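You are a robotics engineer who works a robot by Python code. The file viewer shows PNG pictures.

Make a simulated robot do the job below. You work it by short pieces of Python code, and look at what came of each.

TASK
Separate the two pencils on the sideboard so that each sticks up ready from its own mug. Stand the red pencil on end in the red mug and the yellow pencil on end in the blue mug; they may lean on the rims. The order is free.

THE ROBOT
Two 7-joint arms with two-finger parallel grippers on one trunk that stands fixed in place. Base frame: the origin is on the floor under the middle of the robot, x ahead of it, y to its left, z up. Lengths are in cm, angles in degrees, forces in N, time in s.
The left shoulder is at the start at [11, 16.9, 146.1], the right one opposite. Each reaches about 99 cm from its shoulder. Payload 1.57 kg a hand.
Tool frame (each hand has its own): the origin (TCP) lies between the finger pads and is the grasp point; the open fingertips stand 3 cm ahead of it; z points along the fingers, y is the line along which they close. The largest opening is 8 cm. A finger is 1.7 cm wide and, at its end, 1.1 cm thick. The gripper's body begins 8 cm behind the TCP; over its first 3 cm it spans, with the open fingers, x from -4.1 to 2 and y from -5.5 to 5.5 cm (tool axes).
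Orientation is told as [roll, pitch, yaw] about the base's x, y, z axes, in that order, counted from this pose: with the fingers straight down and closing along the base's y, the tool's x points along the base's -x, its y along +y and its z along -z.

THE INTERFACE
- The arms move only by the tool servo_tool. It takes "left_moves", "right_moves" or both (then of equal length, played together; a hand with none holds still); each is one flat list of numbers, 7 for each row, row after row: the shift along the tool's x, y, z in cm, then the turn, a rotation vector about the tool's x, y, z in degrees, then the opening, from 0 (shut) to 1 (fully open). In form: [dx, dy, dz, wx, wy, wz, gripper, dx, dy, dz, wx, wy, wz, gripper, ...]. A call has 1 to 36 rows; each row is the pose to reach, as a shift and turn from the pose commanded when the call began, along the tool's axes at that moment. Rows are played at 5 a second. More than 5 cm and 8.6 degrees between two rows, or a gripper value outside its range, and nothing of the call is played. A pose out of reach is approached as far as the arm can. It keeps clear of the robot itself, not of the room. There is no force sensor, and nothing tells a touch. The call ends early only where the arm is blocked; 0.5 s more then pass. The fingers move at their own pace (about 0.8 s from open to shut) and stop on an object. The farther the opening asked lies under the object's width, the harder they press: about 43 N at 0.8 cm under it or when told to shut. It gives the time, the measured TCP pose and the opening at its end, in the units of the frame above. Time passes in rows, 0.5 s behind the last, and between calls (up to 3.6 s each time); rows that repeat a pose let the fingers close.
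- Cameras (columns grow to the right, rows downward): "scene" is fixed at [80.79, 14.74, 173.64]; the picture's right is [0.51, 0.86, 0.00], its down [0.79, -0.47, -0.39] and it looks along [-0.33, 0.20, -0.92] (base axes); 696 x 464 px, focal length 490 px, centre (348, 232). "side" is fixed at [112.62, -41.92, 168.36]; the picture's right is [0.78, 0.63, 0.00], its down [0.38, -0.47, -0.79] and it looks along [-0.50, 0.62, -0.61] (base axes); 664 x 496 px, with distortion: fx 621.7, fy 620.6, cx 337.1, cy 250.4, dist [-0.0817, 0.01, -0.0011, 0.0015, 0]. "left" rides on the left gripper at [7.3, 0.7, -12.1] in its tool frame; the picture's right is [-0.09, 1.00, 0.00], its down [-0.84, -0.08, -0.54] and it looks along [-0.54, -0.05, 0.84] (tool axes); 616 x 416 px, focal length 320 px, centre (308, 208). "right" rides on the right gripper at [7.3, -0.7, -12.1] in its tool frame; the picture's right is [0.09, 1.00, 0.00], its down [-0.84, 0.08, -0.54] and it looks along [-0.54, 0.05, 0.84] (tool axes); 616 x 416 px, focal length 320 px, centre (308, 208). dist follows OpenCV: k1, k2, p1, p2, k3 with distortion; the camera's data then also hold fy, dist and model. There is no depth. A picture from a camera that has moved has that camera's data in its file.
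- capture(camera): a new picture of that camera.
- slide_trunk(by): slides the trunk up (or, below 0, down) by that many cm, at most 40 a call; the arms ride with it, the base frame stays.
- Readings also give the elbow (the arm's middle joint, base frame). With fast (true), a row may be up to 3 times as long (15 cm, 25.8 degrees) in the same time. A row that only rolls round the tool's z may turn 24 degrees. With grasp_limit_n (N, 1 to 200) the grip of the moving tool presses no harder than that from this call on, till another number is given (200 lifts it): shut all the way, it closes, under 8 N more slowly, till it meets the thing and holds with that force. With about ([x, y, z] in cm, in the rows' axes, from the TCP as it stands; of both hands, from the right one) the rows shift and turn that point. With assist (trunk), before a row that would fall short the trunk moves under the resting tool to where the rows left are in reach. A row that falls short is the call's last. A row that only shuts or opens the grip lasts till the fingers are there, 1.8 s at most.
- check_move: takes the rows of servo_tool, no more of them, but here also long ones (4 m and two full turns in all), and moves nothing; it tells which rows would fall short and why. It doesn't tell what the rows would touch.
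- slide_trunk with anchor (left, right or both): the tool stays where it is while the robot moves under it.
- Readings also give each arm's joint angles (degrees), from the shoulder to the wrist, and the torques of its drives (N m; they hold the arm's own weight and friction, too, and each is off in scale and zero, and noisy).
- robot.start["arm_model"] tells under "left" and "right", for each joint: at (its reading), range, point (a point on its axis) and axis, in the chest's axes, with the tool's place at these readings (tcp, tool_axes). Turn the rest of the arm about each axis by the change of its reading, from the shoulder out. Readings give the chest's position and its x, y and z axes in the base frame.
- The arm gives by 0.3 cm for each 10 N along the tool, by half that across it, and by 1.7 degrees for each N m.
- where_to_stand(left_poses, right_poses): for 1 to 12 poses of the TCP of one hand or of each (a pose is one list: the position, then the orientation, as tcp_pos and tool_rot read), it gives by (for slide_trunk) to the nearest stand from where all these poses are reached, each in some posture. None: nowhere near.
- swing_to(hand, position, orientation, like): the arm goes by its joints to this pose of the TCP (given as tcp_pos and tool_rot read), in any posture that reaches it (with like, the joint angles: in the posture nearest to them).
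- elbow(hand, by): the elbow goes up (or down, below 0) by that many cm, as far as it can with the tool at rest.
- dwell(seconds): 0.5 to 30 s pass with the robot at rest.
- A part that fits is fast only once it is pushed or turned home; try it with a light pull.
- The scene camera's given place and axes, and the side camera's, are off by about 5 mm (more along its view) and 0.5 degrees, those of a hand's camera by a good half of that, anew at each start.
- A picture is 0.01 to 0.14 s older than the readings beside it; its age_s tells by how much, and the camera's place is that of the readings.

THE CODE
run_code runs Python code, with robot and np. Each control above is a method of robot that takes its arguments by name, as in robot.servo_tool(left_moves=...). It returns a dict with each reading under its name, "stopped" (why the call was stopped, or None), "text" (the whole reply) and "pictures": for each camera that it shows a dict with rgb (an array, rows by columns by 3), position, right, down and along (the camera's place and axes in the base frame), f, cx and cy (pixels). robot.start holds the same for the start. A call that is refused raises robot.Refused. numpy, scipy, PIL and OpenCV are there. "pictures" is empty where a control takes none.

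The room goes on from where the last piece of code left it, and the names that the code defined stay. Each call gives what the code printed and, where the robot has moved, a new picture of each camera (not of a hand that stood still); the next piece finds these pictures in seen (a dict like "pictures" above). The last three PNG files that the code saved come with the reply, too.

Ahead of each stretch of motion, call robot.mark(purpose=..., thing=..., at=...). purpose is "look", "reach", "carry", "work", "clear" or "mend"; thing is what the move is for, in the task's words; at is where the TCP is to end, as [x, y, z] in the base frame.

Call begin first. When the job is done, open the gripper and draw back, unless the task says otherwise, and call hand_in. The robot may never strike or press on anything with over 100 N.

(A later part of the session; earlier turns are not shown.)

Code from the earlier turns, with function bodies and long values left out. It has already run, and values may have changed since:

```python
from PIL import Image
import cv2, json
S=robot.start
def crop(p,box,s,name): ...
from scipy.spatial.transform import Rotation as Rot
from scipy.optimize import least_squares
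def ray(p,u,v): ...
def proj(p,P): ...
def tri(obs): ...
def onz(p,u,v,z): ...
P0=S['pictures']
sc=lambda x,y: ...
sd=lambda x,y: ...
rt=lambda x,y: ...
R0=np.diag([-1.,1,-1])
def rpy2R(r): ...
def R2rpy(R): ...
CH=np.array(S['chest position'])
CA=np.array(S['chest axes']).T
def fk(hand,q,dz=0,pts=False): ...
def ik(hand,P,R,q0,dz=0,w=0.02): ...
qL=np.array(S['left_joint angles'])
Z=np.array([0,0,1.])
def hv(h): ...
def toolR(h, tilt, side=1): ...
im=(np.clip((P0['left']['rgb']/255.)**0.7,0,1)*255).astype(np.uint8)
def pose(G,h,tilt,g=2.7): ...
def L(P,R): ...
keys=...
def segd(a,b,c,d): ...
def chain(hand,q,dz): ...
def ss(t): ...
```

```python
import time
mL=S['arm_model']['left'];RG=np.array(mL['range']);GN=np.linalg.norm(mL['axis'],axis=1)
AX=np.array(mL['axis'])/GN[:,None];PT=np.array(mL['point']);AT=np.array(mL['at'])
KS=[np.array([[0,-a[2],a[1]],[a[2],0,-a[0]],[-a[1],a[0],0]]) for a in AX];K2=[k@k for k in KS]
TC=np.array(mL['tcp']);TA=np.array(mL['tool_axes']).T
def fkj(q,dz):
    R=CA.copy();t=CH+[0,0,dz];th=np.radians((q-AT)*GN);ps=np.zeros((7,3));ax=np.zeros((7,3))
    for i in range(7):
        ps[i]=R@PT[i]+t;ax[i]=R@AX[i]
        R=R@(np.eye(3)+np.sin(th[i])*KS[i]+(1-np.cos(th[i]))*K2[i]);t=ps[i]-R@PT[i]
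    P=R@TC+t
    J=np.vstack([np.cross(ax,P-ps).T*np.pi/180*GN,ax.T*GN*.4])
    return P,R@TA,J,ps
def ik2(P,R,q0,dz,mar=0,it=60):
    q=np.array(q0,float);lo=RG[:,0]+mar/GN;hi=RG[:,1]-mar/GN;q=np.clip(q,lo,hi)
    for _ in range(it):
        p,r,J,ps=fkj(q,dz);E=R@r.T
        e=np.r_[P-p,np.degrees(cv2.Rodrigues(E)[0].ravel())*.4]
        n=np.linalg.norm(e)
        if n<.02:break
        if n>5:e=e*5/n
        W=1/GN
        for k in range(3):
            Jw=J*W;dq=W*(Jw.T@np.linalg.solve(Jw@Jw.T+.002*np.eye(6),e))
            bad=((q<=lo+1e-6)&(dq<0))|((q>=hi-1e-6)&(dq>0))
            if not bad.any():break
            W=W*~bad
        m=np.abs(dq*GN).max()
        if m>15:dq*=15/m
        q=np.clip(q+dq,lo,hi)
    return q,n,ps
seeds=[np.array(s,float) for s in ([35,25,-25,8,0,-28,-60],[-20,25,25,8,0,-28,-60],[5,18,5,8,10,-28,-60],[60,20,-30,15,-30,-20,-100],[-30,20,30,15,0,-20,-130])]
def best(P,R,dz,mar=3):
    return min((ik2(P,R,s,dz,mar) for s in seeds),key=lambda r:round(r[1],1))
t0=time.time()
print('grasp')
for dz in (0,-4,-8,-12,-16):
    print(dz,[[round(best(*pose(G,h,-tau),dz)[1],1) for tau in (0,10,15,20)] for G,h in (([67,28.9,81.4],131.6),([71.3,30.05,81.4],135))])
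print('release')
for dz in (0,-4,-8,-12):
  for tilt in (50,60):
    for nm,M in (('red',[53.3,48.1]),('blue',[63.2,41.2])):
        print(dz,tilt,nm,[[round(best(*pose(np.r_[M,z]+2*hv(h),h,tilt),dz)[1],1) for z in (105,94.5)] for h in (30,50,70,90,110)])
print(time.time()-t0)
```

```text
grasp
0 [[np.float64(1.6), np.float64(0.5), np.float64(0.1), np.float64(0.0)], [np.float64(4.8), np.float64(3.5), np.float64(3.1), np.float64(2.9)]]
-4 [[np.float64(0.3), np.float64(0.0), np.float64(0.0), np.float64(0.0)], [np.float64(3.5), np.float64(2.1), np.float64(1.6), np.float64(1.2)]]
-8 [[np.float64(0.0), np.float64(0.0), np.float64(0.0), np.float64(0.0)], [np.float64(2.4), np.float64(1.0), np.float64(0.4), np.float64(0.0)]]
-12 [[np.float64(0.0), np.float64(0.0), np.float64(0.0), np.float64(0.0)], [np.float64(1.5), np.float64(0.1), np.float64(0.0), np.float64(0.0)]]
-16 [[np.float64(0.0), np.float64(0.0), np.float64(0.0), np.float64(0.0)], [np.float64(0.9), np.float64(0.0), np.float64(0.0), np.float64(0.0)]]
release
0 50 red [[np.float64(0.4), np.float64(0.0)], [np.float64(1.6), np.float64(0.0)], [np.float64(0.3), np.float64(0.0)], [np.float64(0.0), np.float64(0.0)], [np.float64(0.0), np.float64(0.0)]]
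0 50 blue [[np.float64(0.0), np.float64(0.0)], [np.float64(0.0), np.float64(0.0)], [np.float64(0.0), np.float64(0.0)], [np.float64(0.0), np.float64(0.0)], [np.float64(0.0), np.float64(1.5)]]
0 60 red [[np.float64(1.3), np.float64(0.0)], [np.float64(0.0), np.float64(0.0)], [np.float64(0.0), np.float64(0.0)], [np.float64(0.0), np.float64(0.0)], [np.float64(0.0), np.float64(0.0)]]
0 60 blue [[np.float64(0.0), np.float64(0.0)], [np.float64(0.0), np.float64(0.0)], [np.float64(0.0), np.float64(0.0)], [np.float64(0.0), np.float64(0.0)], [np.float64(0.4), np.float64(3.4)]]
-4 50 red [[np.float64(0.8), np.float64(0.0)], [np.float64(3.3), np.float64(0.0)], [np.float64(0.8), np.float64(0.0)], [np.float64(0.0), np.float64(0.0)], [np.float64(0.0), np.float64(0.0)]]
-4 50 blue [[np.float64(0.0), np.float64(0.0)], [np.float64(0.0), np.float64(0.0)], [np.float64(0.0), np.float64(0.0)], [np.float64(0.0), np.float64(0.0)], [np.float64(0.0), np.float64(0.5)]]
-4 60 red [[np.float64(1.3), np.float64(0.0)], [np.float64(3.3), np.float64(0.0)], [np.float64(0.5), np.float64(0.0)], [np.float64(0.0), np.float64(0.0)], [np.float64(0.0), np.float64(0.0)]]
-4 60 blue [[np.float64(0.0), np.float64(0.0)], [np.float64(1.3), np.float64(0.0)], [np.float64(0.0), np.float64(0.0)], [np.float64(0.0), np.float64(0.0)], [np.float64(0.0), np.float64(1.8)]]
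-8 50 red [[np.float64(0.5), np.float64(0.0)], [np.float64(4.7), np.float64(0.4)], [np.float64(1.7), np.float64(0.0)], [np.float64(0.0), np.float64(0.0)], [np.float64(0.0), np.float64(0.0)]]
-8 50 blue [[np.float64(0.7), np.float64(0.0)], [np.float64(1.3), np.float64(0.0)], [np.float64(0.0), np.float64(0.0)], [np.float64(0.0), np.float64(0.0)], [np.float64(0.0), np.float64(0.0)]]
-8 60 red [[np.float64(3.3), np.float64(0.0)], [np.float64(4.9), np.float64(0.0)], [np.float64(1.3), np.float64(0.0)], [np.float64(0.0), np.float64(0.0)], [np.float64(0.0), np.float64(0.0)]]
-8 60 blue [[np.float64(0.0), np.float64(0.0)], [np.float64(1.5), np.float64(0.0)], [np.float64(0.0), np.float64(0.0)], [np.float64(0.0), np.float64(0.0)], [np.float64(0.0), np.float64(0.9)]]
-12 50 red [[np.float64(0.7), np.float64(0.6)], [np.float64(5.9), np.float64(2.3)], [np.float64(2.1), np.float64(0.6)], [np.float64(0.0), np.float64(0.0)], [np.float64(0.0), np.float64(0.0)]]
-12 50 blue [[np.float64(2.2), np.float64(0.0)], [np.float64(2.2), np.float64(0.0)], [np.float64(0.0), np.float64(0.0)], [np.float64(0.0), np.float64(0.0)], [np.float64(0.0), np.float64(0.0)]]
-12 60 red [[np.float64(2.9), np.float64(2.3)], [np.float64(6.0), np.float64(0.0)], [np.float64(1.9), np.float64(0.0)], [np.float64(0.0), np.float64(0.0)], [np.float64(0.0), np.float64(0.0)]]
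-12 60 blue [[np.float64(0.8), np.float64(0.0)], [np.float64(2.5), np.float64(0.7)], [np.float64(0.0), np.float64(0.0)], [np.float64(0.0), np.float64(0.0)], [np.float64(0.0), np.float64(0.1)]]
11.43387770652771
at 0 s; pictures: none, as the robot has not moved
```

```python
def trace(seq,q,dz,cr,pr=3):
    worst=0;md=99
    for i,(P,R) in enumerate(seq):
        q,e,ps=ik2(P,R,q,dz,2);worst=max(worst,e)
        c=[ps[2],ps[3],ps[4],ps[5],ps[6],P-8*R[:,2],P+3*R[:,2]]
        dd=min(segd(c[a],c[a+1],cr[b],cr[b+1]) for a in range(6) for b in range(6));md=min(md,dd)
        if pr and (i%pr==0 or i==len(seq)-1):print(i,q.round(0),round(e,1),ps[3].round(0),ps[5].round(0),round(dd,1))
    return q,round(worst,2),round(md,1)
def blend(a,b,n,w=None):
    out=[]
    for t in np.linspace(0,1,n+1)[1:]:
        s=ss(t)*np.ones(5) if w is None else np.array([ss((t-u)/(v-u)) for u,v in w])
        out.append(np.array(a,float)+(np.array(b,float)-a)*s)
    return out
tp=lambda L_:[pose(x[:3],x[3],x[4]) for x in L_]
for dz in (-13,-16):
  cr=chain('right',S['right_joint angles'],dz)
  for hr,hb in ((95,80),(100,90),(110,100)):
    st=[49,53.2,113.3+dz,180,0];gr=[67,28.9,81.4,131.6,-15];gy=[71.3,30.05,81.4,135,-17]
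    ra=np.r_[np.array([53.3,48.1,105])+3*hv(hr),hr,58];rb=np.r_[np.array([53.3,48.1,94.5])+2*hv(hr),hr,58]
    ba=np.r_[np.array([63.2,41.2,105])+3*hv(hb),hb,56];bb=np.r_[np.array([63.2,41.2,94.5])+2*hv(hb),hb,56]
    W=[(.2,1),(.2,1),(0,.8),(.1,.8),(.2,1)]
    segs=[blend(st,gr,15,[(0,.7),(0,.7),(.5,1),(0,.7),(0,.7)]),blend(gr,ra,20,W),blend(ra,rb,5),blend(rb,gy,20,[(0,.8),(0,.8),(.5,1),(0,.8),(0,.8)]),blend(gy,ba,20,W),blend(ba,bb,5)]
    q=qL.copy();print(dz,hr,hb)
    for s_ in segs:
        q,e,md=trace(tp(s_),q,dz,cr,0);print('   ',q.round(0),e,md)
```

```text
-13 95 80
    [-21.  25.  28.   1.  28. -28. -85.] 1.03 19.2
    [-43.  36.  35.  -7. -82. -23. -78.] 1.32 15.6
    [-37.  29.  30. -11. -74. -18. -56.] 0.85 14.8
    [  1.  25.  12.   3.  22. -27. -72.] 0.02 14.5
    [ -50.   33.   34.   -1.  -61.  -22. -106.] 0.02 10.5
    [-47.  26.  32.  -2. -47. -20. -93.] 0.01 10.5
-13 100 90
    [-21.  25.  28.   1.  28. -28. -85.] 1.03 19.2
    [-43.  36.  35.  -6. -80. -24. -80.] 0.32 15.3
    [-37.  28.  30.  -8. -63. -20. -67.] 0.02 14.3
    [ -1.  25.  13.   3.  22. -28. -72.] 0.02 14.2
    [-33.  35.  21.  -7. -68. -25. -80.] 0.02 9.8
    [-31.  29.  19.  -6. -59. -23. -72.] 0.01 9.0
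-13 110 100
    [-21.  25.  28.   1.  28. -28. -85.] 1.03 19.2
    [ -43.   29.   35.    2.  -54.  -30. -101.] 0.02 14.6
    [-39.  23.  32.   0. -41. -27. -87.] 0.01 14.5
    [ -5.  24.  17.   4.  26. -29. -72.] 0.02 14.2
    [-24.  33.  15.  -4. -60. -30. -80.] 0.02 9.3
    [-22.  28.  13.  -3. -53. -28. -73.] 0.02 8.3
-16 95 80
    [-23.  27.  30.   1.  24. -29. -86.] 1.03 19.1
    [-44.  36.  35.  -4. -77. -25. -93.] 1.99 15.4
    [-40.  32.  32. -11. -79. -20. -59.] 1.78 15.5
    [ -3.  27.  15.   2.  21. -28. -73.] 0.02 14.8
    [ 44.  36. -33.  -2. -40. -33. -84.] 0.13 15.0
    [ 42.  29. -33.  -4. -55. -31. -69.] 0.01 14.2
-16 100 90
    [-23.  27.  30.   1.  24. -29. -86.] 1.03 19.1
    [-44.  36.  35.  -3. -77. -26. -92.] 0.9 15.2
    [-39.  31.  32.  -8. -68. -21. -69.] 0.7 15.0
    [ -4.  27.  16.   2.  21. -28. -74.] 0.02 14.5
    [ 29.  35. -23.  -4. -42. -33. -77.] 0.22 13.7
    [ 28.  30. -24.  -4. -51. -32. -64.] 0.01 12.9
-16 110 100
    [-23.  27.  30.   1.  24. -29. -86.] 1.03 19.1
    [ -43.   30.   35.    4.  -57.  -31. -106.] 0.02 14.4
    [-41.  25.  33.   1. -44. -28. -90.] 0.02 14.6
    [ -9.  26.  20.   4.  25. -30. -74.] 0.02 14.3
    [ -4.  35.   0.  -7. -54. -31. -73.] 0.44 11.7
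    [ -5.  31.   0.  -6. -53. -29. -63.] 0.01 9.5
at 0 s; pictures: none, as the robot has not moved
```

```python
robot.mark(purpose="reach",thing="red pencil",at=[66.3,29.7,84.0])
r=robot.slide_trunk(by=-14);print(r['text']);last=r
```

```text
time: 2.3
left_tcp_pos: [49.13, 53.37, 102.13]
left_tool_rot: [-0.1, -0.1, 0.0]
left_opening: 7.99
left_joint angles: [-12.1, 34.0, 35.7, 6.4, -12.9, -39.6, -65.2]
left_joint torques: [-0.4, 9.88, -0.94, 4.02, -0.08, -0.15, 0.04]
left_elbow: [40.6, 35.9, 124.0]
right_tcp_pos: [65.31, 10.01, 99.86]
right_tool_rot: [-0.2, 0.1, 0.0]
right_opening: 7.96
right_joint angles: [-7.8, 37.2, -12.8, -3.0, 9.1, -32.5, 33.0]
right_joint torques: [0.05, 14.4, 1.66, 2.06, -0.17, -0.41, -0.21]
right_elbow: [48.48, -0.43, 127.48]
trunk travel left (down, up): [-63.5, 25.5]
chest position: [0.47, 0.15, 123.45]
chest axes: [[1.0, 0.0, -0.0033], [0.0, 1.0, -0.0013], [0.0033, 0.0013, 1.0]]
at 2 s; pictures: scene, right, left, side
```

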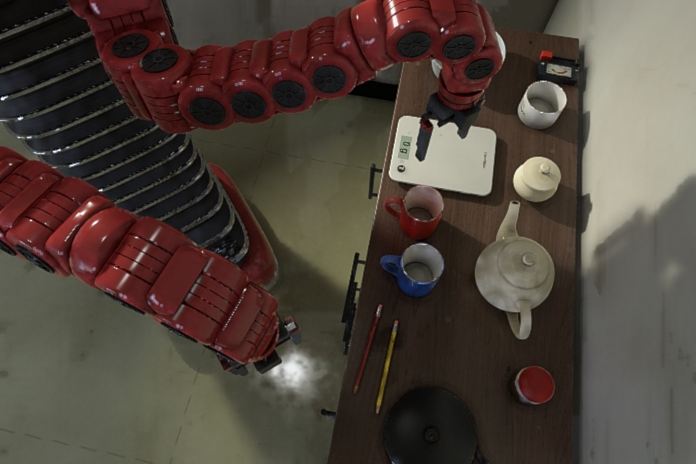

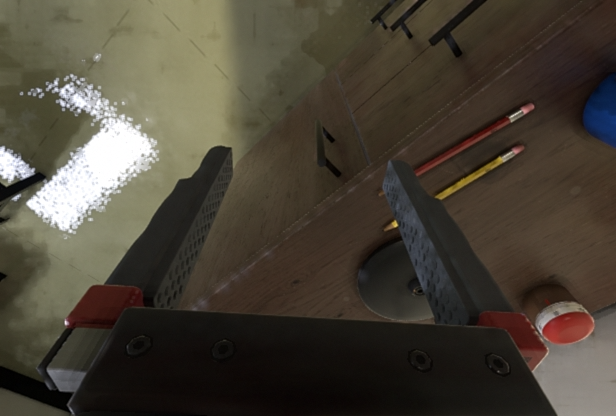

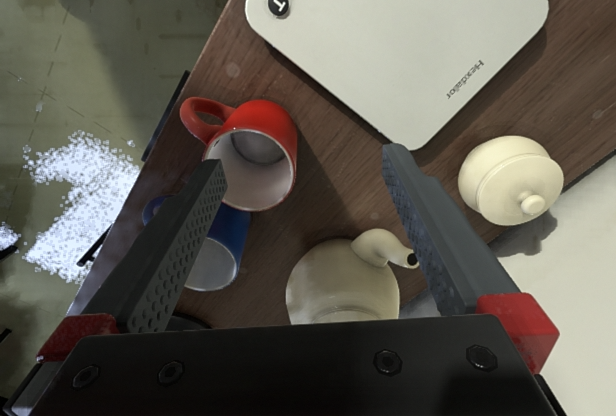

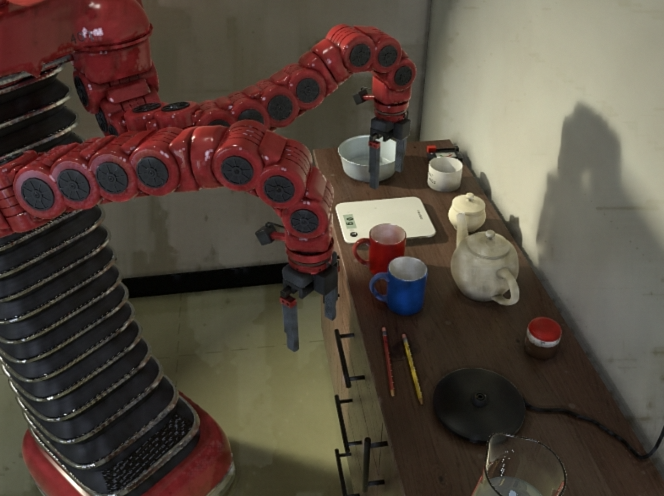

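```python
P1=dict(seen)
def cur(hand,r=None):
    r=r or last;return np.array(r[hand+'_tcp_pos'],float),rpy2R(r[hand+'_tool_rot'])
def rows(base,seq,grip):
    P,R=base;out=[];grip=np.broadcast_to(grip,len(seq))
    for (p,r_),g in zip(seq,grip):
        out+=list(R.T@(p-P))+list(np.degrees(Rot.from_matrix(R.T@r_).as_rotvec()))+[g]
    return [round(float(x),3) for x in out]
def steps(base,seq):
    s=[base]+list(seq)
    return max(np.linalg.norm(b[0]-a[0]) for a,b in zip(s,s[1:])),max(np.degrees(Rot.from_matrix(a[1].T@b[1]).magnitude()) for a,b in zip(s,s[1:]))
bl=cur('left');br=cur('right')
st=np.r_[bl[0]+2.7*bl[1][:,2],180,0]
hr,hb=105,85
gr=np.array([67,28.9,81.4,131.6,-15]);gy=np.array([71.3,30.05,81.4,135,-17]);up=lambda a,h:np.array(a,float)+[0,0,h,0,0]
ra=np.r_[np.array([53.3,48.1,105])+3*hv(hr),hr,58];rb=np.r_[np.array([53.3,48.1,94.5])+2*hv(hr),hr,58]
ba=np.r_[np.array([63.2,41.2,105])+3*hv(hb),hb,56];bb=np.r_[np.array([63.2,41.2,94.5])+2*hv(hb),hb,56]
W=[(.2,1),(.2,1),(0,.8),(.1,.8),(.2,1)]
path=blend(st,up(gr,7),5,[(0,.9),(0,.9),(.4,1),(0,.9),(0,.9)])+[gr]+blend(gr,ra,7,W)+[rb]+blend(rb,up(gy,7),6)+[gy]+blend(gy,ba,7,W)+[bb]
seq=tp(path);n=len(seq)
rs=[(br[0]+ss((i+1)/3)*np.array([0,-15,0]),br[1]) for i in range(n)]
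c=robot.check_move(left_moves=rows(bl,seq,.33),right_moves=rows(br,rs,1));print(n,c['text'])
```

```text
29 left hand would fall short: row 1, 2, 3, 4, 5, 6, 7, 8, 9, 12, 13, 14 (row 1: joint 3, 6 at its end (1 is at the shoulder); short by 2.7 cm and 5.0 degrees; another posture of the arm reaches the last pose; with assist the robot looks for a place from which the rows are in reach)
at 2 s; pictures: scene, side
```

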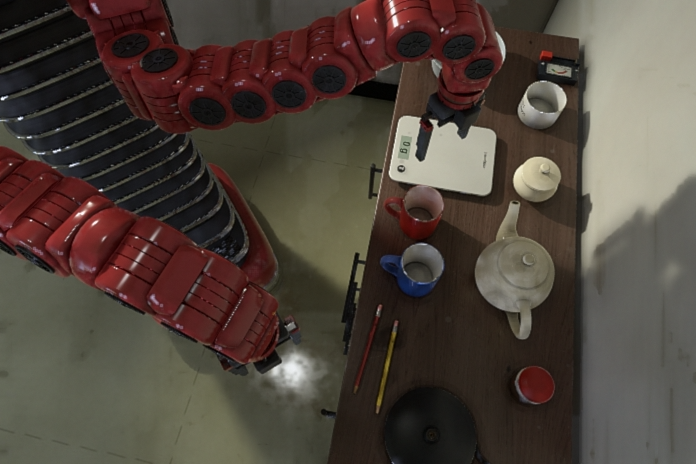

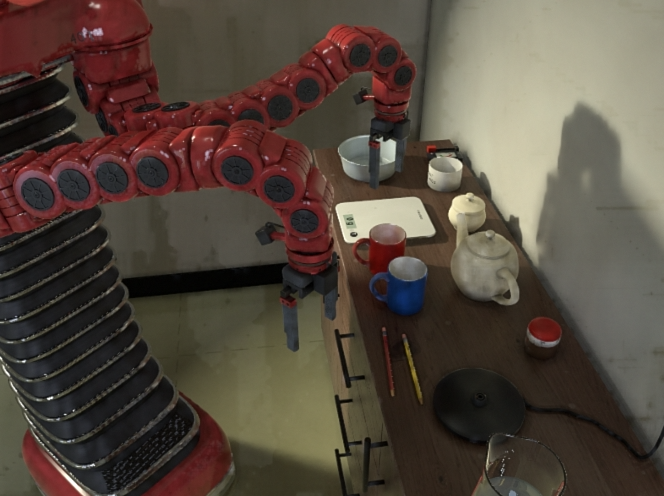

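```python
def chk(path,grip=.33,right=True):
    seq=tp(path);n=len(seq)
    kw=dict(left_moves=rows(bl,seq,grip))
    if right: kw['right_moves']=rows(br,[(br[0]+ss((i+1)/3)*np.array([0,-15,0]),br[1]) for i in range(n)],1)
    return robot.check_move(**kw)['text']
app=[[52,52,98.5,176,0],[56,48.5,98,168,0],[60,44,97,158,-2],[63.5,38.5,95.5,146,-6],[66,32.5,92.5,136,-11],up(gr,7),gr]
q=np.array(last['left_joint angles']);cr=chain('right',last['right_joint angles'],-14)
print(trace(tp(app),q,-14,cr,1))
print(chk(app))
print(chk(app[:2]));print(chk(app[:4]))
for tau in (0,8):
    g2=gr.copy();g2[4]=-tau
    a2=[[52,52,98.5,176,0],[56,48.5,98,168,0],[60,44,97,158,0],[63.5,38.5,95.5,146,-tau*.4],[66,32.5,92.5,136,-tau*.7],up(g2,7),g2]
    print(tau,chk(a2))
```

```text
0 [-10.  34.  33.   5. -11. -38. -63.] 0.0 [ 42.  36. 124.] [ 52.  52. 123.] 25.8
1 [-12.  33.  31.   5.  -9. -38. -64.] 0.0 [ 44.  33. 124.] [ 56.  49. 122.] 25.3
2 [-16.  33.  30.   5.  -5. -37. -68.] 0.0 [ 46.  31. 123.] [ 59.  44. 121.] 24.4
3 [-21.  32.  31.   4.   0. -36. -74.] 0.0 [ 47.  28. 123.] [ 61.  40. 120.] 23.2
4 [-26.  31.  32.   3.   8. -34. -80.] 0.0 [ 47.  26. 121.] [ 63.  36. 116.] 22.2
5 [-27.  29.  32.   2.  18. -31. -84.] 0.0 [ 47.  25. 119.] [ 63.  34. 112.] 20.2
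6 [-23.  25.  29.   1.  28. -28. -85.] 0.0 [ 48.  26. 115.] [ 63.  34. 105.] 21.5
(array([-22.69,  25.11,  29.38,   1.12,  27.52, -28.48, -85.36]), np.float64(0.01), np.float64(20.2))
every row is in reach
every row is in reach
every row is in reach
0 every row is in reach
8 every row is in reach
at 2 s; pictures: scene, side
```

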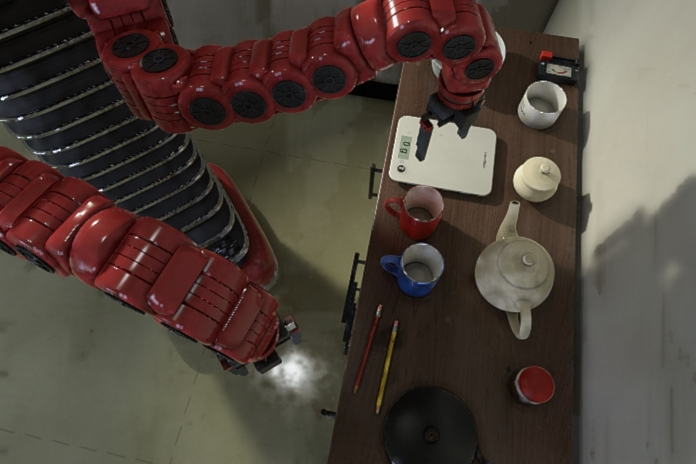

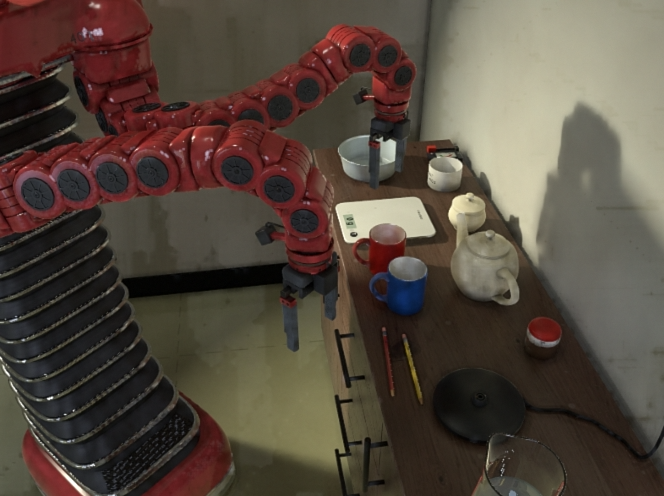

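```python
app=[[56,48.5,98,168,0],[60,44,97,158,-2],[63.5,38.5,95.5,146,-6],up(gr,7),gr]
W=[(.2,1),(.2,1),(0,.8),(.2,1),(.1,.9)]
for hr in (100,110,120,131):
    ra=np.r_[np.array([53.3,48.1,104.5])+4*hv(hr),hr,58];rb=np.r_[np.array([53.3,48.1,94.5])+2*hv(hr),hr,58]
    p1=app+blend(gr,ra,8,W)+[rb]
    print(hr,len(p1),chk(p1)[:260])
hr=115
ra=np.r_[np.array([53.3,48.1,104.5])+4*hv(hr),hr,58];rb=np.r_[np.array([53.3,48.1,94.5])+2*hv(hr),hr,58]
p1=app+blend(gr,ra,8,W)+[rb]
for hb in (80,90,100,110):
    ba=np.r_[np.array([63.2,41.2,104.5])+4*hv(hb),hb,56];bb=np.r_[np.array([63.2,41.2,94.5])+2*hv(hb),hb,56]
    p2=p1+blend(up(rb,3),up(gy,12),6)+[gy]+blend(gy,ba,8,W)+[bb]
    print(hb,len(p2),chk(p2)[:260])
```

```text
100 14 left hand would fall short: row 12, 13, 14 (row 12: joint 3, 6 at its end (1 is at the shoulder); short by 1.2 cm and 2.0 degrees; another posture of the arm reaches the last pose; with assist the robot looks for a place from which the rows are in reach)
110 14 every row is in reach
120 14 every row is in reach
131 14 every row is in reach
80 30 left hand would fall short: row 25, 26 (row 25: the arm can't take that pose from this posture; short by 4.8 cm and 16.0 degrees; another posture of the arm reaches the last pose; with assist the robot looks for a place from which the rows are in reach)
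90 30 left hand would fall short: row 25, 26, 28, 29, 30 (row 25: the arm can't take that pose from this posture; short by 4.8 cm and 16.0 degrees; another posture of the arm reaches the last pose; with assist the robot looks for a place from which the rows are in r
100 30 left hand would fall short: row 25, 26, 27 (row 25: the arm can't take that pose from this posture; short by 4.8 cm and 15.0 degrees; the last pose is in reach with the trunk moved by -5.0 cm; with assist the robot looks for a place from which the rows are in 
110 30 left hand would fall short: row 25, 26, 27, 28 (row 25: the arm can't take that pose from this posture; short by 4.8 cm and 15.0 degrees; the last pose is in reach with the trunk moved by -25.0 cm; with assist the robot looks for a place from which the rows ar
at 2 s; pictures: scene, side
```

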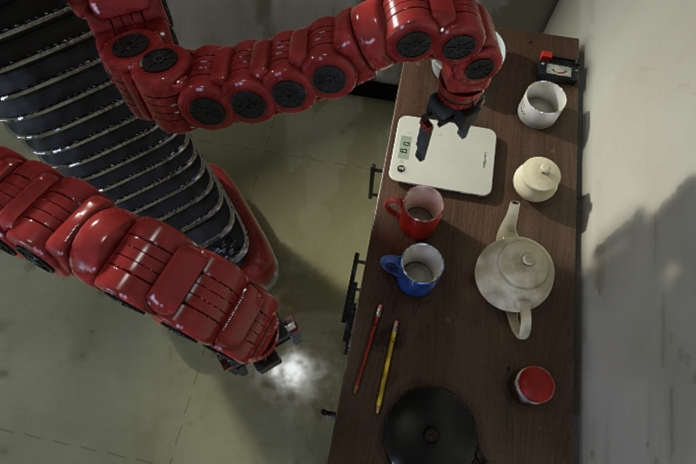

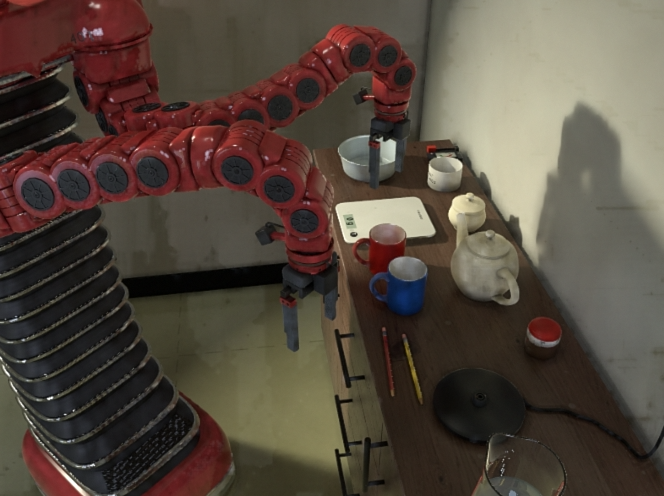

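```python
from scipy.interpolate import CubicSpline,PchipInterpolator
def spline(wps,n,ease=True):
    w=np.array(wps,float);d=np.diff(w,axis=0)
    s=np.r_[0,np.cumsum(np.sqrt((d[:,:3]**2).sum(1)+(d[:,3:]**2).sum(1)*.2))]
    t=np.linspace(0,1,n+1)[1:]
    if ease:
        tt=np.linspace(0,1,401);v=np.minimum(1,np.minimum(tt,1-tt)/.22+.08);c=np.r_[0,np.cumsum((v[1:]+v[:-1])/2)];t=np.interp(t,tt,c/c[-1])
    return list(PchipInterpolator(s,w)(t*s[-1]))
wp=[st,[52,52,98.7,176,0],[56,48.5,98,168,0],[60,44,97,158,-2],[63.5,38.5,95.5,146,-6],[66,32.5,92.5,136,-11],up(gr,7)]
path=spline(wp,15);seq=tp(path);n=len(seq)
rs=[(br[0]+ss((i+1)/11)*np.array([0,-15,0]),br[1]) for i in range(n)]
grip=[1-(1-.33)*ss((i+1)/10) for i in range(n)]
print(steps(bl,seq),steps(br,rs))
kw=dict(left_moves=rows(bl,seq,grip),right_moves=rows(br,rs,1))
c=robot.check_move(**kw)['text'];print(c)
if c.startswith('every'):
    robot.mark(purpose="reach",thing="red pencil",at=[float(x) for x in pose(gr[:3],gr[3],gr[4])[0]])
    last=robot.servo_tool(**kw);print(last['text']);cmd=seq[-1];print(cmd[0],R2rpy(cmd[1]))
```

```text
(np.float64(2.843680285126396), np.float64(4.992785628930667)) (np.float64(2.0398196844477834), np.float64(0.0))
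every row is in reach
time: 6.7
left_tcp_pos: [66.16, 29.46, 90.94]
left_tool_rot: [0.0, -14.9, -48.1]
left_opening: 2.66
left_joint angles: [-32.5, 23.5, 36.8, 7.4, 35.7, -36.5, -74.6]
left_joint torques: [-0.39, 12.1, 2.78, 3.31, 0.47, 0.2, 0.05]
left_elbow: [44.34, 25.21, 113.25]
right_tcp_pos: [65.02, -5.03, 99.9]
right_tool_rot: [-0.2, 0.1, 0.0]
right_opening: 7.96
right_joint angles: [35.6, 34.1, -31.3, 4.1, 11.4, -37.3, 30.8]
right_joint torques: [0.13, 9.64, 2.23, 1.67, 0.0, -0.28, -0.11]
right_elbow: [47.75, -14.64, 123.63]
left joints allow a turn about the tool's z of: [110.0, -250.0]
right joints allow a turn about the tool's z of: [140.0, -200.0]
trunk travel left (down, up): [-63.5, 25.5]
chest position: [0.43, -0.04, 123.63]
chest axes: [[1.0, 0.0, -0.0033], [0.0, 1.0, -0.0003], [0.0033, 0.0003, 1.0]]
[66.54 29.42 91.01] [  0.  -15.  -48.4]
at 7 s; pictures: scene, right, left, side
```

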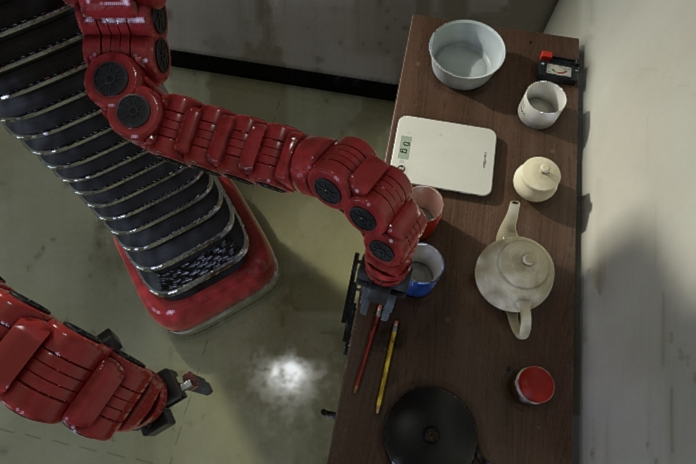

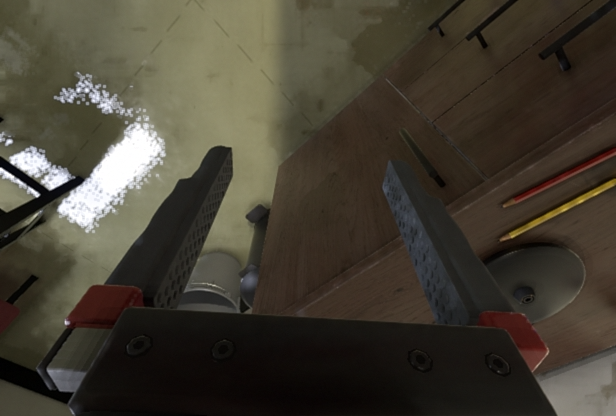

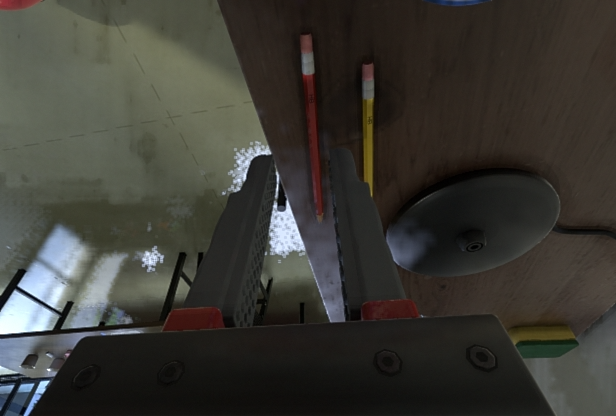

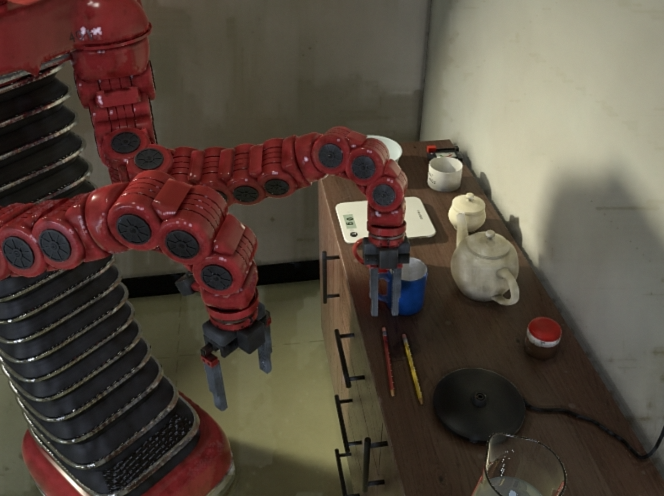

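```python
P2=dict(seen);r2=last
def cropg(p,box,s,name,g=.65,marks=None):
    im=(np.clip((p['rgb']/255.)**g,0,1)*255).astype(np.uint8)
    im=np.array(Image.fromarray(im).crop(box).resize(((box[2]-box[0])*s,(box[3]-box[1])*s),Image.BICUBIC))
    if marks is not None:
        for u,v in marks: cv2.drawMarker(im,(int((u-box[0])*s),int((v-box[1])*s)),(0,255,0),cv2.MARKER_CROSS,9,1)
    if name: Image.fromarray(im).save(name)
    return im
cropg(P2['left'],(235,20,395,240),6,'a.png')
a=cropg(P1['right'],(370,90,545,240),6,None);Image.fromarray(a).save('b.png')
cropg(P2['right'],(480,140,616,320),6,'c.png')
print({k:v for k,v in P2['left'].items() if k!='rgb'})
```

```text
{'position': array([ 59.81,  37.5 , 100.84]), 'right': array([0.8 , 0.6 , 0.02]), 'down': array([ 0.39, -0.55,  0.74]), 'along': array([ 0.45, -0.58, -0.68]), 'f': 320.3, 'cx': 308.0, 'cy': 208.0, 'age_s': 0.051}
at 7 s; pictures: a.png, b.png, c.png
```

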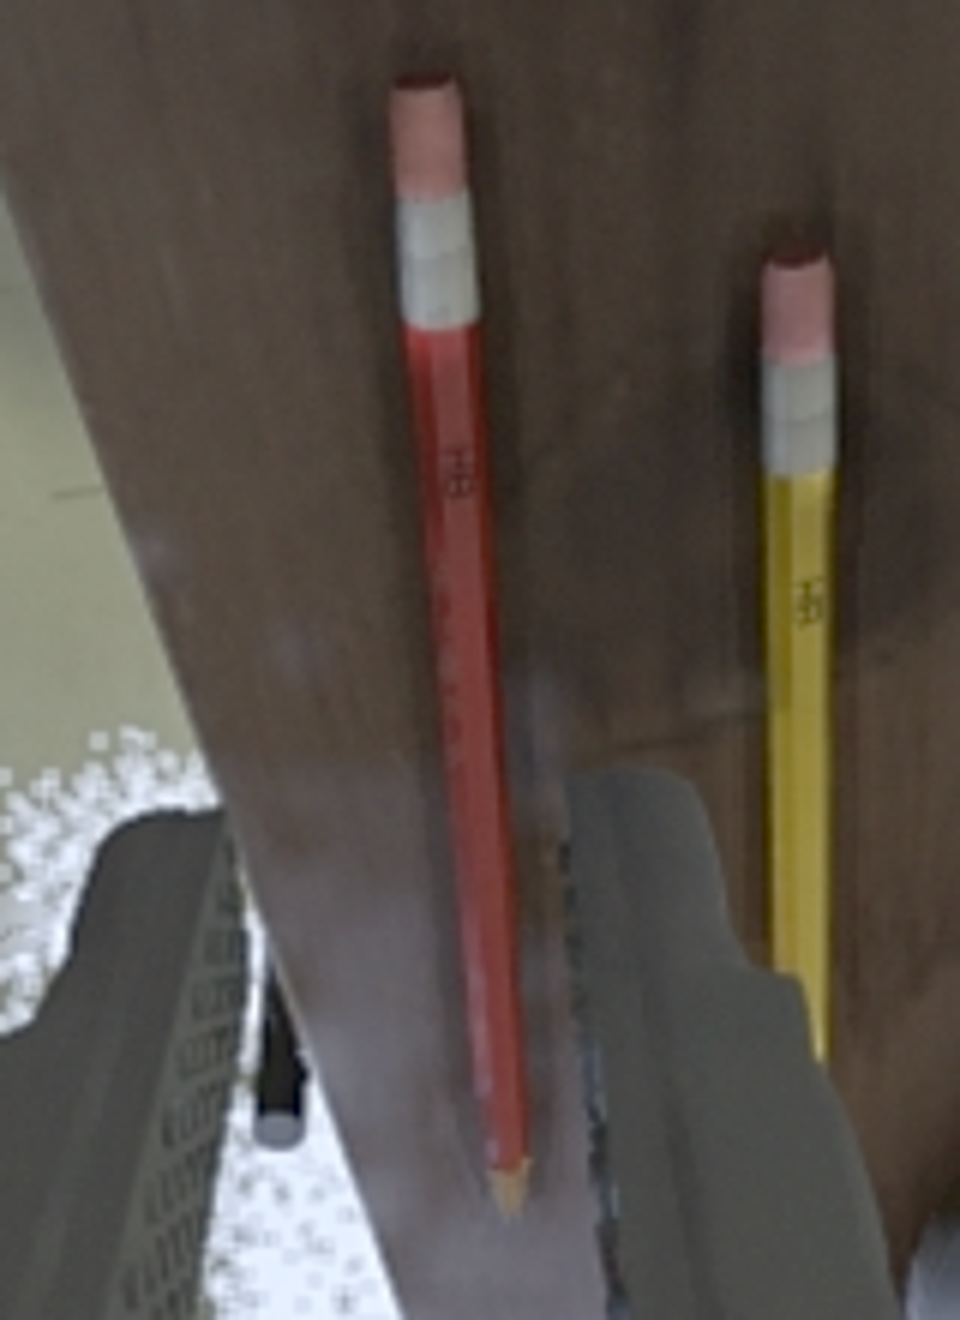

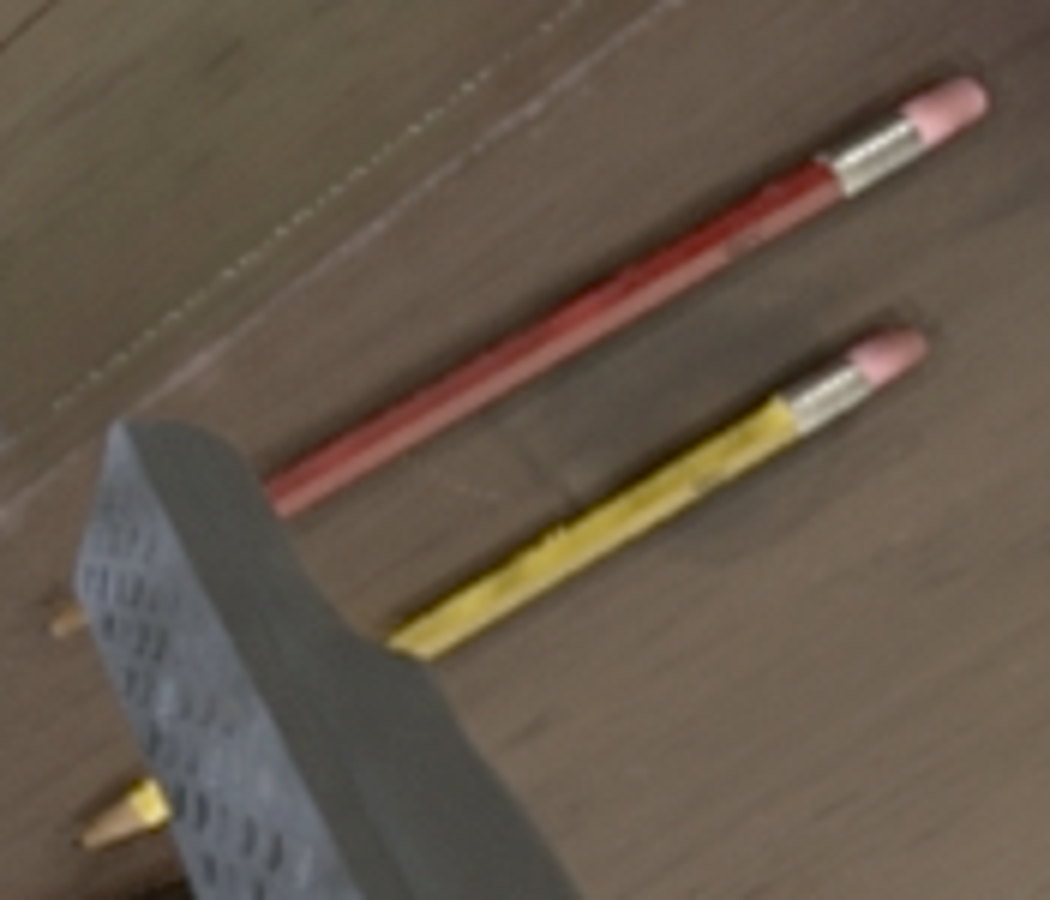

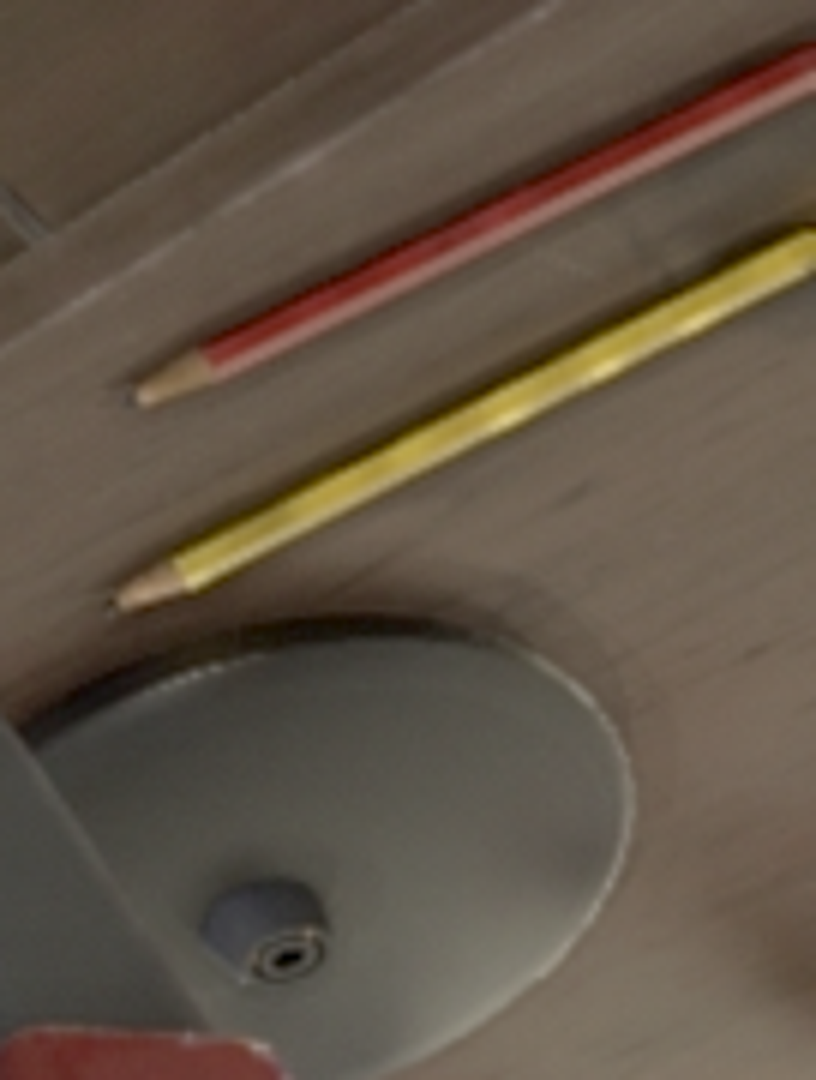

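```python
def C(view,x0,y0,s): return lambda x,y:(view,x0+x/s,y0+y/s)
V={'sc':('scene',P0['scene']),'sd':('side',P0['side']),'R0':('right',P0['right']),'R1':('right',P1['right']),'R2':('right',P2['right']),'L0':('left',P0['left']),'L1':('left',P1['left']),'L2':('left',P2['left'])}
csc=C('sc',330,170,5);csd=C('sd',340,210,6);cR0=C('R0',340,0,5);cR1=C('R1',370,90,6);cR2=C('R2',480,140,6);cL2=C('L2',235,20,6);cL0=C('L0',140,120,4)
OB={'r_fb':[csc(240,732),csd(268,754),cR0(575,441),cR1(835,176),cL2(442,324)],
'r_ef':[csc(246,702),cR0(617,407),cR1(914,128),cL2(433,195)],
'r_pw':[csc(132,1083),csd(312,1078),cR0(137,720),cR2(208,364),cL2(510,1163)],
'r_tip':[csc(126,1117),csd(318,1118),cR0(102,743),cR1(55,630),cR2(138,397),cL2(510,1216)],
'y_fb':[csc(322,811),csd(396,793),cR0(561,598),cR1(790,415),cL2(800,472)],
'y_ef':[csc(328,781),cR0(602,568),cR1(860,372),cL2(798,359)],
'y_pw':[csc(241,1180),csd(481,1128),cR0(165,868),cR1(143,808),cR2(184,575)],
'y_tip':[csc(236,1222),csd(490,1166),cR0(130,890),cR1(86,842),cR2(118,604)],
'spot':[csc(590,747),csd(648,675),cR0(852,727),cL0(465,388)],
'red_rim':[csc(467,167),csd(287,145),('L0',160+641/6,40+482/6)],
'blue_rim':[csc(464,464),csd(408,352)],
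}
# left fingertip near-inner corners in the left picture: (opening, side, u, v)
FT=[(7.99,-1,140+320/4,120+153/4),(7.99,1,140+972/4,120+100/4),(2.66,-1,235+228/6,20+808/6),(2.66,1,235+567/6,20+775/6)]
def camtool(p,r,hand='left'):
    P,R=cur(hand,r);return dict(p,position=R.T@(p['position']-P),right=R.T@p['right'],down=R.T@p['down'],along=R.T@p['along'])
CT=camtool(P2['left'],r2);print(CT['position'],CT['right'],CT['down'],CT['along'])
def pert(p,e):
    M=np.c_[p['right'],p['down'],p['along']];M2=M@Rot.from_rotvec(np.radians(e[3:6])).as_matrix()
    return dict(p,position=p['position']+M@e[:3],right=M2[:,0],down=M2[:,1],along=M2[:,2])
cams=['scene','side','left','right'];SIG={'scene':[.5,.5,.8,.4,.4,.4],'side':[.5,.5,.8,.4,.4,.4],'left':[.25]*3+[.25]*3,'right':[.25]*3+[.25]*3}
def BA(vs=(.08,.1)):
    names=list(OB);hv_=[k for k in V if V[k][0] in('left','right')]
    X0=np.array([tri([(V[v][1],u,w) for v,u,w in OB[n]])[0] for n in names])
    def un(x): return dict(zip(cams,x[:24].reshape(4,6))),dict(zip(hv_,x[24:24+6*len(hv_)].reshape(-1,6))),x[-3-3*len(names):-3].reshape(-1,3),x[-3:]
    def f(x):
        E,D,X,ex=un(x);o=[]
        for c in cams:o+=list(E[c]/SIG[c])
        for k in hv_:o+=list(D[k]/np.array([vs[0]]*3+[vs[1]]*3))
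        PV={k:pert(V[k][1],E[V[k][0]]+D.get(k,0)) for k in V}
        for n,P in zip(names,X):
            for v,u,w in OB[n]:o+=list((proj(PV[v],P)[0]-[u,w])/.5)
            if n[:2] in('r_','y_'):o.append((P[2]-ex[0])/.03)
        ct=pert(CT,E['left'])
        for op,s,u,w in FT:o+=list((proj(ct,[ex[1],s*(op/2+ex[2]),3])[0]-[u,w])/.6)
        o+=[(ex[1]-.8)/.08,ex[2]/.06]
        return np.array(o)
    s=least_squares(f,np.r_[np.zeros(24+6*len(hv_)),X0.ravel(),81.4,.8,0],loss='soft_l1')
    E,D,X,ex=un(s.x);cov=np.linalg.inv(s.jac.T@s.jac)
    print('cost',s.cost,len(s.fun),'ex',ex,np.sqrt(np.diag(cov))[-3:])
    for c in cams:print(c,E[c])
    for k in hv_:print(k,D[k])
    for n,P in zip(names,X):print(n,P)
    return E,D,dict(zip(names,X)),ex
E,D,XX,ex=BA()
cropg(P0['left'],(200,130,260,200),12,'a.png');cropg(P0['left'],(365,130,425,200),12,'b.png')
```

```text
[  7.34   0.64 -12.2 ] [-0.09  1.    0.  ] [-0.84 -0.08 -0.54] [-0.54 -0.05  0.84]
cost 18.812715246623224 174 ex [80.43  0.87  0.09] [0.22 0.11 0.03]
scene [ 0.03  0.22 -0.62 -0.28  0.12  0.14]
side [ 0.01  0.18 -0.19 -0.4  -0.06 -0.26]
left [ 0.37  0.08  0.3   0.04 -0.03 -0.14]
right [-0.02  0.17 -0.24 -0.02  0.04  0.13]
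R0 [ 0.02 -0.02  0.01  0.02  0.01 -0.01]
R1 [-0.05  0.03 -0.02 -0.02 -0.03  0.03]
R2 [ 0.02  0.01 -0.   -0.    0.02  0.  ]
L0 [-0.02  0.   -0.    0.   -0.05  0.01]
L1 [-0.  0.  0. -0. -0. -0.]
L2 [ 0.01 -0.04 -0.01  0.02  0.02 -0.02]
r_fb [66.22 30.34 80.43]
r_ef [65.34 31.32 80.41]
r_pw [75.2  20.09 80.43]
r_tip [76.06 19.1  80.42]
y_fb [70.5  31.39 80.44]
y_ef [69.58 32.31 80.42]
y_pw [80.09 21.79 80.43]
y_tip [81.06 20.81 80.42]
spot [73.72 41.87 79.88]
red_rim [53.61 48.18 89.09]
blue_rim [63.5  41.3  89.04]
at 7 s; pictures: a.png, b.png
```

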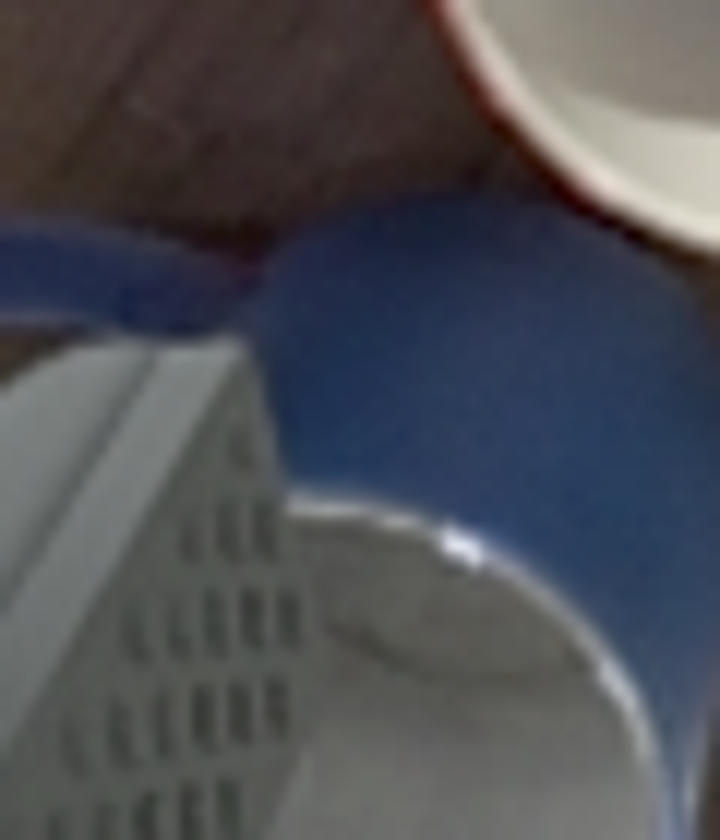

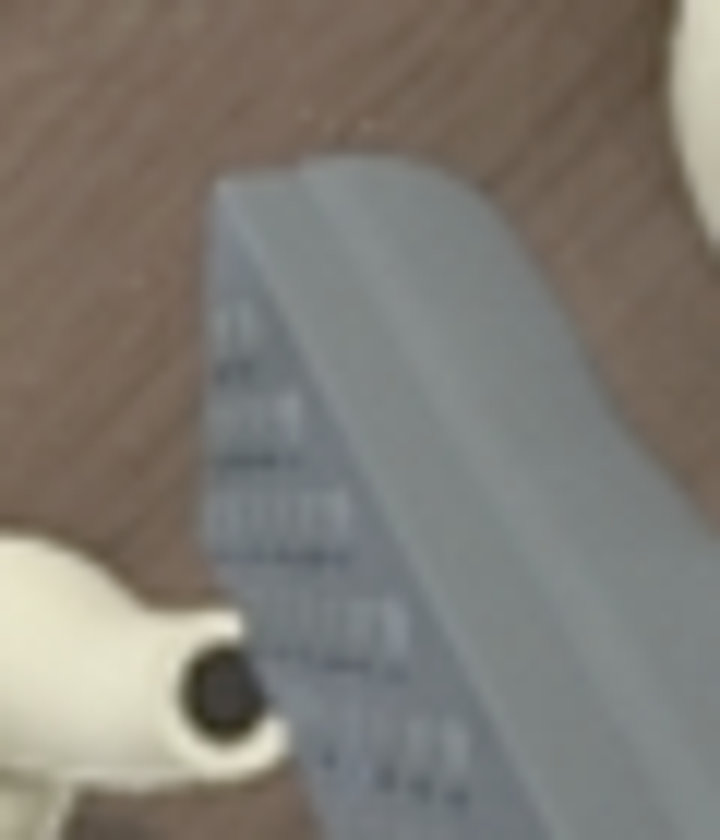

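```python
def state(r=None,g=2.7):
    P,R=cur('left',r);h=np.degrees(np.arctan2(-R[0,1],R[1,1]))+180
    h=h%360;t=np.degrees(np.arctan2(R[:,2]@hv(h),-R[2,2]))
    return np.r_[P+g*R[:,2],h,t]
def go(path,grip,check=True,**k):
    global last
    b=cur('left');seq=tp(path);rw=rows(b,seq,grip);print('steps',np.round(steps(b,seq),1))
    if check:
        c=robot.check_move(left_moves=rw)['text']
        if not c.startswith('every'):print(c);return False
    last=robot.servo_tool(left_moves=rw,**k);print(last['stopped'],last['left_tcp_pos'],last['left_tool_rot'],last['left_opening'],last['left_joint angles'],last['left_joint torques'],'state',state());return True
print(state())
tgt=np.array([67.37,29.02,82.4,131.2,-15])
robot.mark(purpose="reach",thing="red pencil",at=[66.9,29.55,83.2])
go(blend(state(),tgt,5),.33)
```

```text
[ 66.62  28.94  88.33 131.9  -14.9 ]
steps [1.8 0.2]
None [67.12, 29.38, 85.09] [-0.1, -14.8, -49.1] 2.66 [-28.7, 22.4, 33.0, 6.0, 36.1, -33.4, -76.6] [-0.86, 12.96, 3.34, 3.44, 0.46, 0.03, 0.05] state [ 67.57  28.86  82.48 130.87 -14.8 ]
at 9 s; pictures: scene, left, side
```

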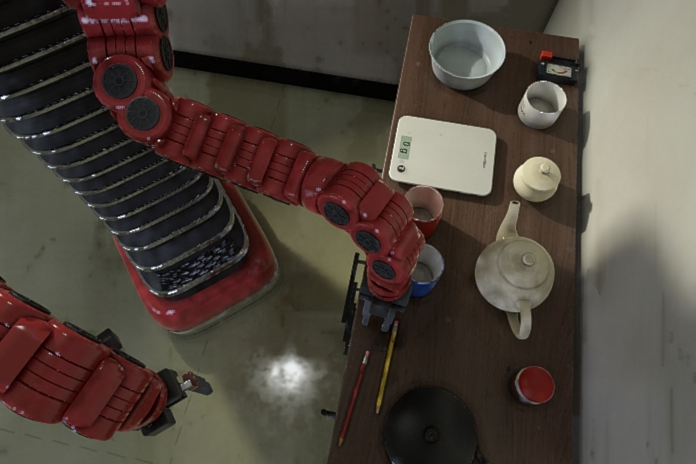

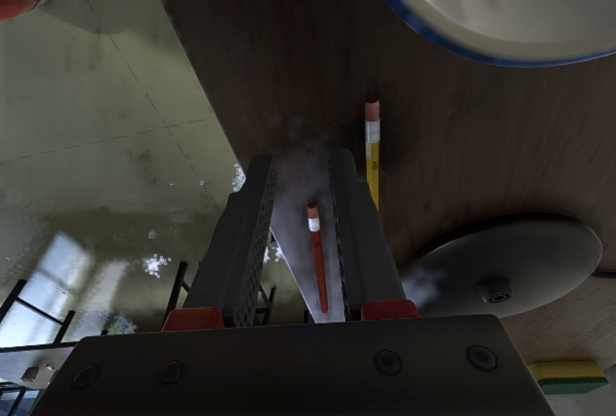

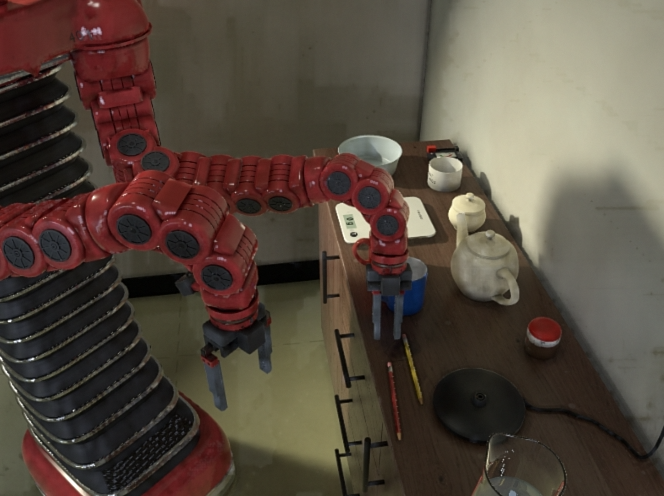

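```python
P3=dict(seen);r3=last
P3b={k:robot.capture(camera=k)['pictures'][k] for k in ('scene','side','left','right')}
a=cropg(P3['scene'],(320,290,420,460),6,None);b=cropg(P3b['scene'],(320,290,420,460),6,None);Image.fromarray(np.hstack([a,b])).save('a.png')
a=cropg(P3b['side'],(360,290,440,450),7,None);b=cropg(P3b['right'],(376,140,616,364),5,None);Image.fromarray(np.hstack([a,b])).save('b.png')
cropg(P3b['left'],(235,85,395,325),6,'c.png')
```

```text
at 9 s; pictures: a.png, b.png, c.png
```

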